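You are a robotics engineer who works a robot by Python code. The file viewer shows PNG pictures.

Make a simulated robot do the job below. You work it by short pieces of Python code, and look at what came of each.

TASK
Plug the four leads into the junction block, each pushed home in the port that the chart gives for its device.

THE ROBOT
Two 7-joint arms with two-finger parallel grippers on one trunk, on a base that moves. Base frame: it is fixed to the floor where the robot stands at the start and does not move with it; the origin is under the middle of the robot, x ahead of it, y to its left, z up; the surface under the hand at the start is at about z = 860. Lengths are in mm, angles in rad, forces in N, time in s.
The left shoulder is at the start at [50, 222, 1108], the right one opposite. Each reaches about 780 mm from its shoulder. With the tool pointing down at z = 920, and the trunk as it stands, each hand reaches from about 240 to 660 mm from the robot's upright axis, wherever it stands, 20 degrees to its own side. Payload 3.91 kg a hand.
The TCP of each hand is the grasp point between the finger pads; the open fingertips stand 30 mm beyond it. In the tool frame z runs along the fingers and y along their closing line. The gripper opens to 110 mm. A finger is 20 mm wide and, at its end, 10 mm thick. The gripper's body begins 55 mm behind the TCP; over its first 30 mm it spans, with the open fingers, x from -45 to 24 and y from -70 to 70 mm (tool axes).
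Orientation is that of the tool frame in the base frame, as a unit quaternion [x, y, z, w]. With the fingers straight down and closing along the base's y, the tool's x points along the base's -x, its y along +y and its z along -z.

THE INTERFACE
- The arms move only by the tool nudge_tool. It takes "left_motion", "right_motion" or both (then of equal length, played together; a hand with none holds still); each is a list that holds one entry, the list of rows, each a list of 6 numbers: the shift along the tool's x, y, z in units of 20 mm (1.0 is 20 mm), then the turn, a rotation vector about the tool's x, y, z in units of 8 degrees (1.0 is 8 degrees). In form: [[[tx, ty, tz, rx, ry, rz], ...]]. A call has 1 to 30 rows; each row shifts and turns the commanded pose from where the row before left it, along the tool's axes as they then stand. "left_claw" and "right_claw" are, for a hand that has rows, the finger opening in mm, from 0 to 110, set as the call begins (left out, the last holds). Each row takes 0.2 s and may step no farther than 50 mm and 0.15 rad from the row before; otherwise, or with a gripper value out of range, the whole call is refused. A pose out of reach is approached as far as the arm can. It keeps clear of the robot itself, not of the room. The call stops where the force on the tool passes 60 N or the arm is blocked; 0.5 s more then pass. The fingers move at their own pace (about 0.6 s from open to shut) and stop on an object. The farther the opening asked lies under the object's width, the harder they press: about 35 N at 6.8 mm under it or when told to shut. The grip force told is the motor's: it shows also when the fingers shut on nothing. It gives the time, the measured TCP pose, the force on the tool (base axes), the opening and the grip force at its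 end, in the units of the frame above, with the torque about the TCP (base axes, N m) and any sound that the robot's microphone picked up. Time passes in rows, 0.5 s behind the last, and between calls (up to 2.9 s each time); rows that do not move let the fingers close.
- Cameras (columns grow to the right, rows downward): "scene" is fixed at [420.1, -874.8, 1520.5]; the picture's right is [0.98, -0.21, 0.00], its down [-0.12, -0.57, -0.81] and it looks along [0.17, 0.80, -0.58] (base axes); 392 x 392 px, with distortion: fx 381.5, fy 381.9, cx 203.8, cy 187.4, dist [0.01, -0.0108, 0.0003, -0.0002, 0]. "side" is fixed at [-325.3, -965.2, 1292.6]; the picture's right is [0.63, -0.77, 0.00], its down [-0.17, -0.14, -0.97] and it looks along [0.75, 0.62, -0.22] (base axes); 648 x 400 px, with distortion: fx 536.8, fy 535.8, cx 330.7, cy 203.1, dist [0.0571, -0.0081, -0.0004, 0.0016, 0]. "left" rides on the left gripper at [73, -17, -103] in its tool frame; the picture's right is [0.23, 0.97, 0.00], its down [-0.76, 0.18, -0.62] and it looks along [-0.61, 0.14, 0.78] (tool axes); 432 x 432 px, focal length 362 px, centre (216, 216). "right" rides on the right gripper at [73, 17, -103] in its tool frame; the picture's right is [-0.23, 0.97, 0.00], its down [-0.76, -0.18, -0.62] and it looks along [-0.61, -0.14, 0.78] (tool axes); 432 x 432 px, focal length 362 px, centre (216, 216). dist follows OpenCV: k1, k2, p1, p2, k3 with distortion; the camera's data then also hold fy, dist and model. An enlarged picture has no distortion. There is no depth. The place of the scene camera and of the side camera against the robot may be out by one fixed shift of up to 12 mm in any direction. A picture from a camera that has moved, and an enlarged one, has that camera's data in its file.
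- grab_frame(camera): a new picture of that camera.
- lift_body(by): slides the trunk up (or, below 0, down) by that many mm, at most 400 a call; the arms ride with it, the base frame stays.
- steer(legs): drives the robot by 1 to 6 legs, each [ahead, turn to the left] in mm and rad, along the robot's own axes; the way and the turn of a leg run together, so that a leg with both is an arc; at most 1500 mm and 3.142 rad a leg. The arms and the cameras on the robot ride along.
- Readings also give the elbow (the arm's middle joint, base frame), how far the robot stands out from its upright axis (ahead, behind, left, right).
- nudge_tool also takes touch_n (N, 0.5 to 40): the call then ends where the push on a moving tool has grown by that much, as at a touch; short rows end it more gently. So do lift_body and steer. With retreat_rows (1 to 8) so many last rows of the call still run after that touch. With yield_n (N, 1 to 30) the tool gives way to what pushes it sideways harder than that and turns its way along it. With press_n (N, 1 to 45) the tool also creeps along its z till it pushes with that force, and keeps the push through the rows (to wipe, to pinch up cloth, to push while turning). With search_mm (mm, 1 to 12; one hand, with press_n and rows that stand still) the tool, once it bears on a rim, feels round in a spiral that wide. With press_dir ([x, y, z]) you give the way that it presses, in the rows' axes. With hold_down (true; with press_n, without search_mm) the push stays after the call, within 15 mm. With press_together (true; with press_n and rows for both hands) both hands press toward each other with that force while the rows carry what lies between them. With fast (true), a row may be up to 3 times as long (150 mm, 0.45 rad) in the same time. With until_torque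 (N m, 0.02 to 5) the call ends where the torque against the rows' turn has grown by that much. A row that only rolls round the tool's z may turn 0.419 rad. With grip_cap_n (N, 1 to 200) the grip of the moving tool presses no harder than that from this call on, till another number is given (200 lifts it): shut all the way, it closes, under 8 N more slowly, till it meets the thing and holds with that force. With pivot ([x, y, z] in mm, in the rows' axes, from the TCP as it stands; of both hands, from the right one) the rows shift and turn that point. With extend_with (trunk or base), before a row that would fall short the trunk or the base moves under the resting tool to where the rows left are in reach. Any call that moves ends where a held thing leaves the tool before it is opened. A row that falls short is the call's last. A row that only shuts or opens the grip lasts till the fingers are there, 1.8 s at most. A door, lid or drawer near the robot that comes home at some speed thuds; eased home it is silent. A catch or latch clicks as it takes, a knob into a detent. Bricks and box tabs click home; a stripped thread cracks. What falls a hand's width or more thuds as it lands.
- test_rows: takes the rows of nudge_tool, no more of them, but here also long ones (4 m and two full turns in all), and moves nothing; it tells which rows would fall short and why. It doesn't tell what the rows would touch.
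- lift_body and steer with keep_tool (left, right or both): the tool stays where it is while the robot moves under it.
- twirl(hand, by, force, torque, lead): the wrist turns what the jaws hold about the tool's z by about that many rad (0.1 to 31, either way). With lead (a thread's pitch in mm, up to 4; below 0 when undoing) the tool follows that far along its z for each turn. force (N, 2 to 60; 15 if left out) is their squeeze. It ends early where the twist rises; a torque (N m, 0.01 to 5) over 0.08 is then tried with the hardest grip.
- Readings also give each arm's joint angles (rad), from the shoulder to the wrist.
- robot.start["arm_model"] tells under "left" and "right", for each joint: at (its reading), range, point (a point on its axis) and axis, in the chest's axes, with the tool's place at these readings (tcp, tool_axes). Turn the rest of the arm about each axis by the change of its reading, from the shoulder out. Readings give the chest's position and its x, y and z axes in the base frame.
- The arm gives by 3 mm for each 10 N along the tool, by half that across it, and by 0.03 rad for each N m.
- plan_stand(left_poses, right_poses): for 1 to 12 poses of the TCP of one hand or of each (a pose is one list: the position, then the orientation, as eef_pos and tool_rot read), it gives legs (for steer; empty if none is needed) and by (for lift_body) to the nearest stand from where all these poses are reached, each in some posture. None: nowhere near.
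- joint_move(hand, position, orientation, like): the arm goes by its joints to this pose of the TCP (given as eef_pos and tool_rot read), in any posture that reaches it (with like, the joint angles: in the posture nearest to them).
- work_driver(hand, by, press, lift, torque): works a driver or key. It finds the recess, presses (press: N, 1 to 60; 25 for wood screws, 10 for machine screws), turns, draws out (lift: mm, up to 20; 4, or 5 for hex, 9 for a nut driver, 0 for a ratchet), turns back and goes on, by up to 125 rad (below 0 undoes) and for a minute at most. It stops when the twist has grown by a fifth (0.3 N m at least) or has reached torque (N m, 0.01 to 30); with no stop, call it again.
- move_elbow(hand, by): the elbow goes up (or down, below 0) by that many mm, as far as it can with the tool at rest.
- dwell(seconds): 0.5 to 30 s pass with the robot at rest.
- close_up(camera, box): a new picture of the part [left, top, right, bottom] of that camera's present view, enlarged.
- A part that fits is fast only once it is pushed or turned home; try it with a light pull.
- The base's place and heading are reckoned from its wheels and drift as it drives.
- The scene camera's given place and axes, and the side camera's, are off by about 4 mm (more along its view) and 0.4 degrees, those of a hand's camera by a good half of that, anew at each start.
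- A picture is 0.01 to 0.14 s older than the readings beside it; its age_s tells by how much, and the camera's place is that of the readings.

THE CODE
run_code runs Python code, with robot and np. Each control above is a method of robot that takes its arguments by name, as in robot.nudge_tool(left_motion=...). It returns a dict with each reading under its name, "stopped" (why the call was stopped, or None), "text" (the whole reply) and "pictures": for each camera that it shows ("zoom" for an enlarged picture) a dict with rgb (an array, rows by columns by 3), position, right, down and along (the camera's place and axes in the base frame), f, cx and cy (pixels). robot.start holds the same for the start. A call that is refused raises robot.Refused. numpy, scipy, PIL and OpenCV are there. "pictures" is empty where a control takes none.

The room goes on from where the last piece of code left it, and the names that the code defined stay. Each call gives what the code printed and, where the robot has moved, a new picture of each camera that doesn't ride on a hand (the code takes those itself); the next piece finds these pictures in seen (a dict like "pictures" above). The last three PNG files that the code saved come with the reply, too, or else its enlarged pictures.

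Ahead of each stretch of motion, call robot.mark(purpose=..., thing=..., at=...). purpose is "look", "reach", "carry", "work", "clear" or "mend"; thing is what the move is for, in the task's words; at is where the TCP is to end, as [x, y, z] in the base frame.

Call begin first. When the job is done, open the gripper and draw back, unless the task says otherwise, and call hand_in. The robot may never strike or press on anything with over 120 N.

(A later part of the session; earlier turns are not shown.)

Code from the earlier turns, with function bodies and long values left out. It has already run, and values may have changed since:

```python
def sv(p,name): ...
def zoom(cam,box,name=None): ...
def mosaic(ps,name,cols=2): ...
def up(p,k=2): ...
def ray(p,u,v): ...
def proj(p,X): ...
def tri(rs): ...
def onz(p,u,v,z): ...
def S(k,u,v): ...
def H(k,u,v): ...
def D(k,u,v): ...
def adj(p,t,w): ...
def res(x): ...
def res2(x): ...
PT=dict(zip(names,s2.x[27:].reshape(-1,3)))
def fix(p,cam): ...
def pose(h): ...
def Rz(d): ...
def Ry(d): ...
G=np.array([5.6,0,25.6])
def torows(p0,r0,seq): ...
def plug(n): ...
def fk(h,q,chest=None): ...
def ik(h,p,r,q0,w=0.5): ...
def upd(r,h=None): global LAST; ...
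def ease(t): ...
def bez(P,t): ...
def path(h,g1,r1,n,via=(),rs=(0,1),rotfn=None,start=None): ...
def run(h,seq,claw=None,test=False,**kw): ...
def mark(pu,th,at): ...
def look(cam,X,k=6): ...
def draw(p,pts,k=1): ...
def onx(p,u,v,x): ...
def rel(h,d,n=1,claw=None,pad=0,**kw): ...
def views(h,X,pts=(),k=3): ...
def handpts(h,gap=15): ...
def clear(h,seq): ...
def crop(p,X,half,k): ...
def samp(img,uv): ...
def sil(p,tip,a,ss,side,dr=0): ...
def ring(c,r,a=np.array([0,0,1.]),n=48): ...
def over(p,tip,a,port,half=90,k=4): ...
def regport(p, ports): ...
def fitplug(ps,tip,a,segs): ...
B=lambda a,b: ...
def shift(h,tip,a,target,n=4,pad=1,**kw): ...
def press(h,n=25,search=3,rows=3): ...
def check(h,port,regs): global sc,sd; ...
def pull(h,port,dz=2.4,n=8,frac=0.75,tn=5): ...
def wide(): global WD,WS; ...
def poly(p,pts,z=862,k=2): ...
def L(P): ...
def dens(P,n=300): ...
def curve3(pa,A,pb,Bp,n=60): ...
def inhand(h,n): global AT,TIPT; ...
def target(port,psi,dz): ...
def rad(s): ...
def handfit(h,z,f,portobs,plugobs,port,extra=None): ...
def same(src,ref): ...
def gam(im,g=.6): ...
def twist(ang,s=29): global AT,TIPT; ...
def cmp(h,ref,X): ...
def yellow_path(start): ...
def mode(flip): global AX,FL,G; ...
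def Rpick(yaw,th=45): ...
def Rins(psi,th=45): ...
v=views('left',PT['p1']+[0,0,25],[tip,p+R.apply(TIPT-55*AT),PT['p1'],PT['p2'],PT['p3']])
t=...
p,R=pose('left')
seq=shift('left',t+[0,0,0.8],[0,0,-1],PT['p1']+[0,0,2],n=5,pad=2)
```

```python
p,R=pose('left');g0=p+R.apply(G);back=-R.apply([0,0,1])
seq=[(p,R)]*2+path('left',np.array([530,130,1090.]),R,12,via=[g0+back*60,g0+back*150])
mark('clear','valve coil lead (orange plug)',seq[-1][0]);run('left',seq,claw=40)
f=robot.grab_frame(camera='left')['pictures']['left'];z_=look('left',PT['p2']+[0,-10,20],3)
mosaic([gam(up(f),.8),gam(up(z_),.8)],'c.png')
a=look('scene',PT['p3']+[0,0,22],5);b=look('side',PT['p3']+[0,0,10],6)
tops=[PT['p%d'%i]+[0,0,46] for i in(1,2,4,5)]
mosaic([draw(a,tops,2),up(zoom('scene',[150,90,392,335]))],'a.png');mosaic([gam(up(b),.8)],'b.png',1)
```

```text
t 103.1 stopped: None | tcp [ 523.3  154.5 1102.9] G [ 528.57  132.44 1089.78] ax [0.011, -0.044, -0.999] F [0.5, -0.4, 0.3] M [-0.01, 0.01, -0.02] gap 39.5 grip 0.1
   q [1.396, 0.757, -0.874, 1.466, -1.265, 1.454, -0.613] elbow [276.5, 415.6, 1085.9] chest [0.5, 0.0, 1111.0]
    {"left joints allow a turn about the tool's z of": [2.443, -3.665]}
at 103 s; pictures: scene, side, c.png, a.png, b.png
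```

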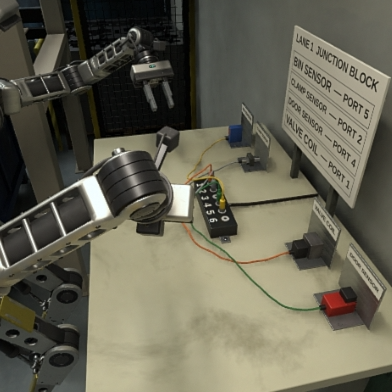

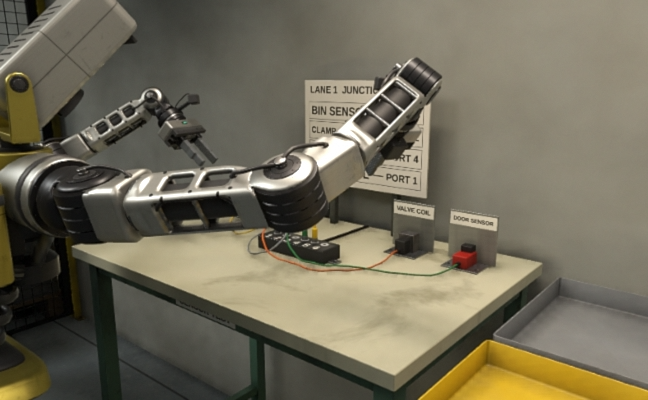

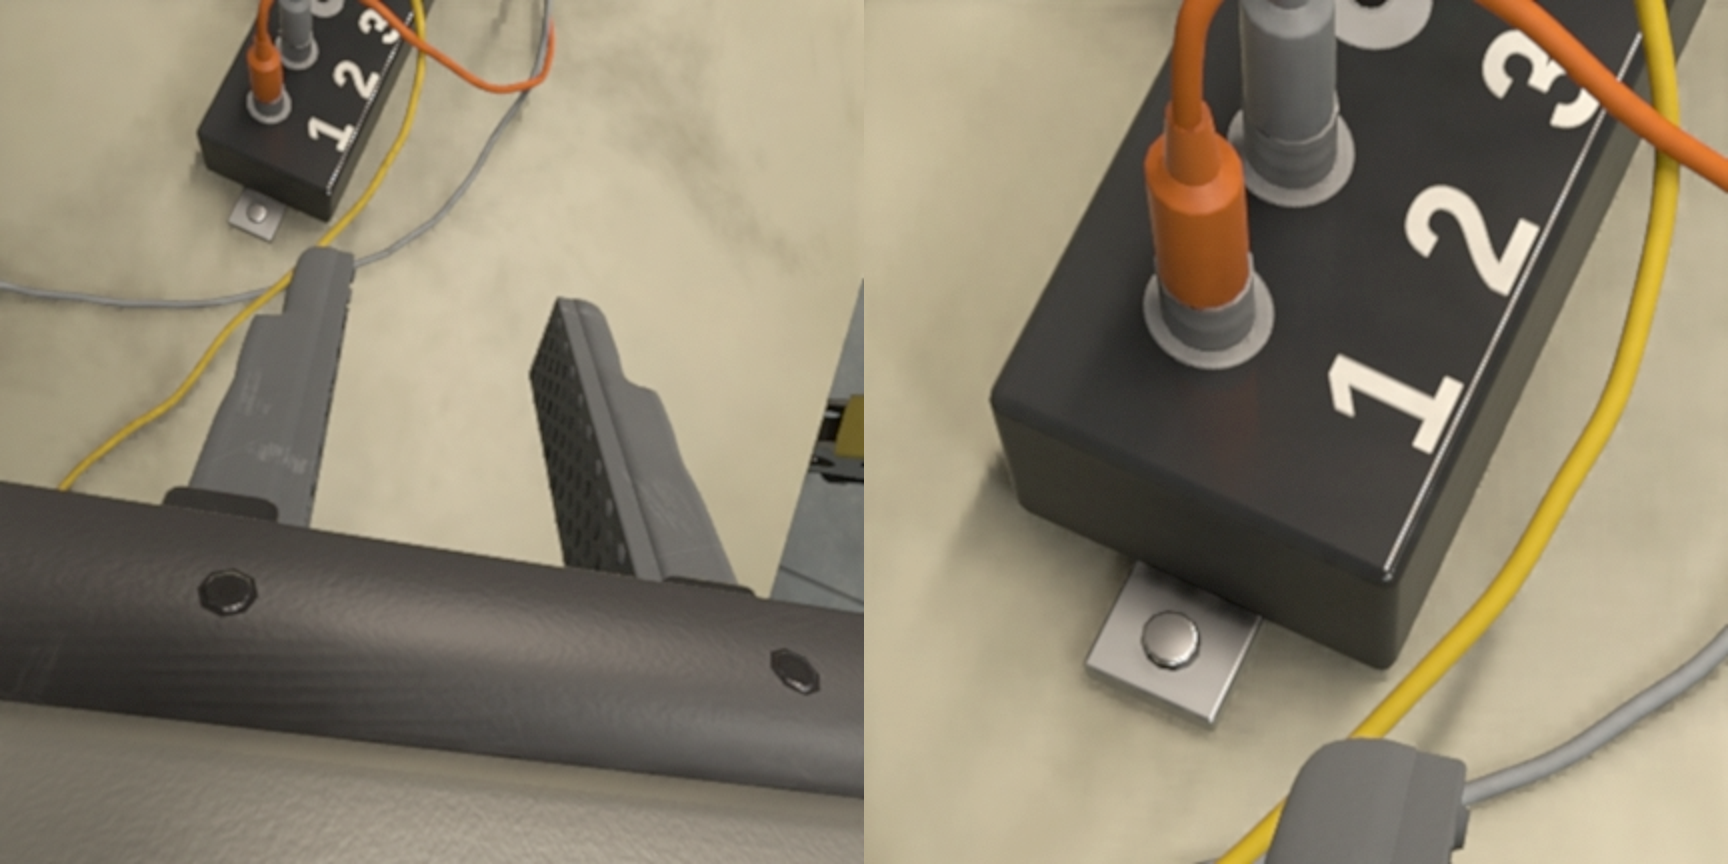

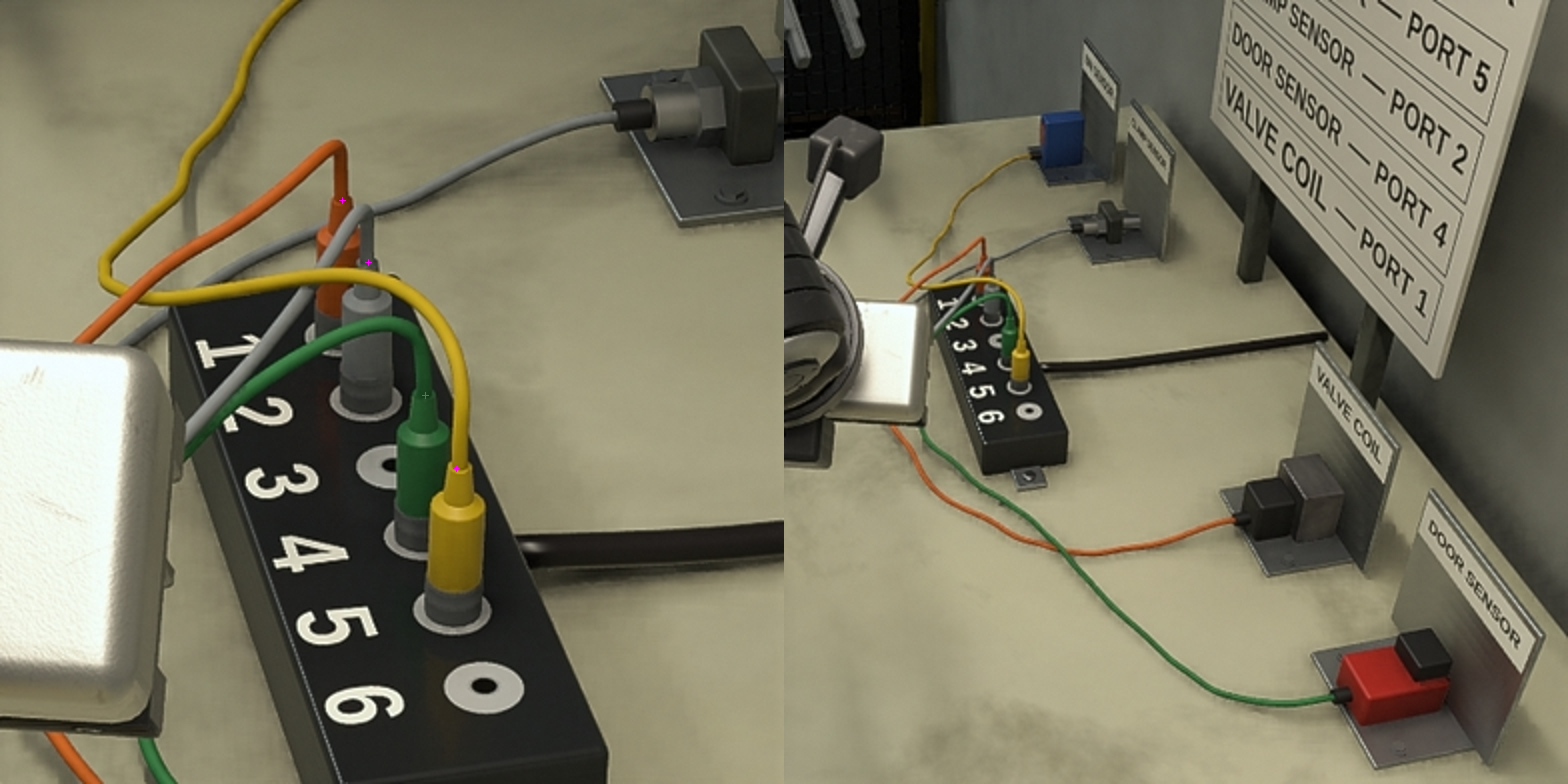

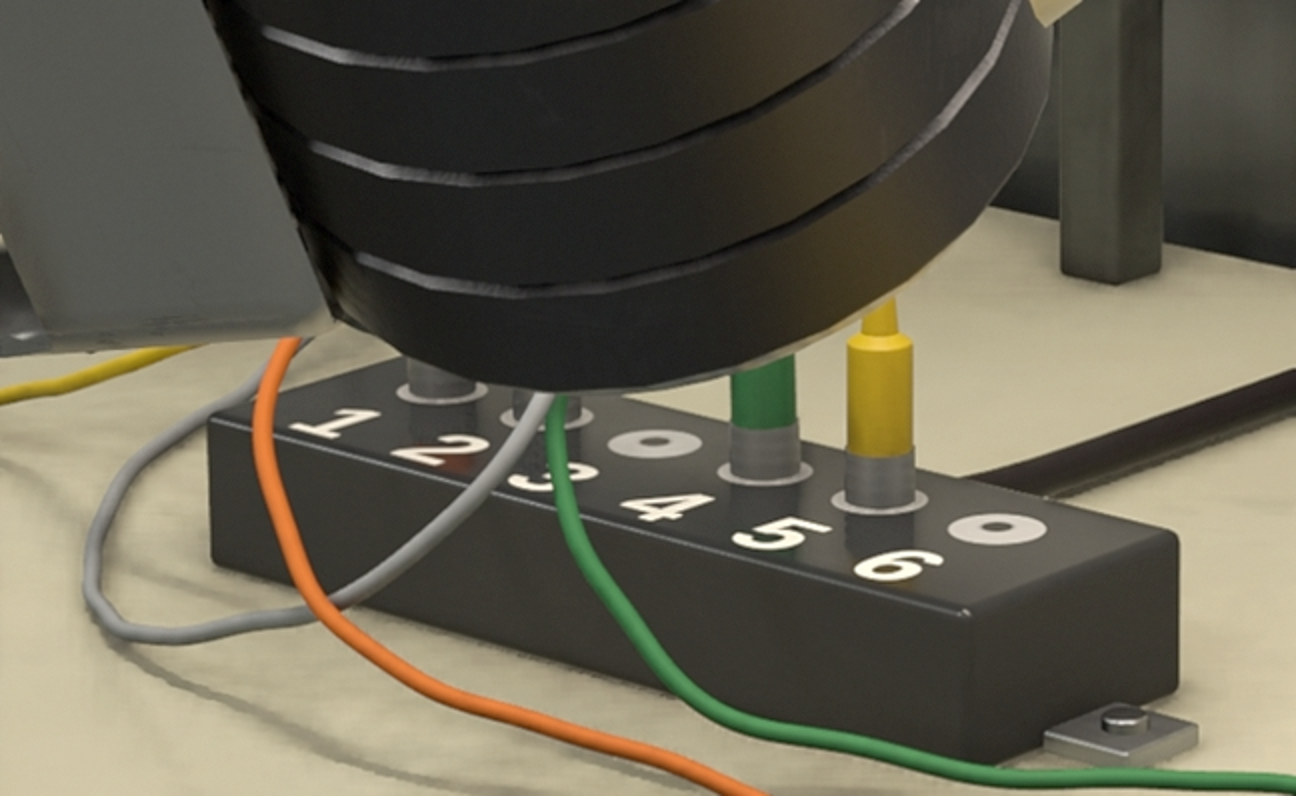

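Request:
hand_in()

```text
Handed in.
```

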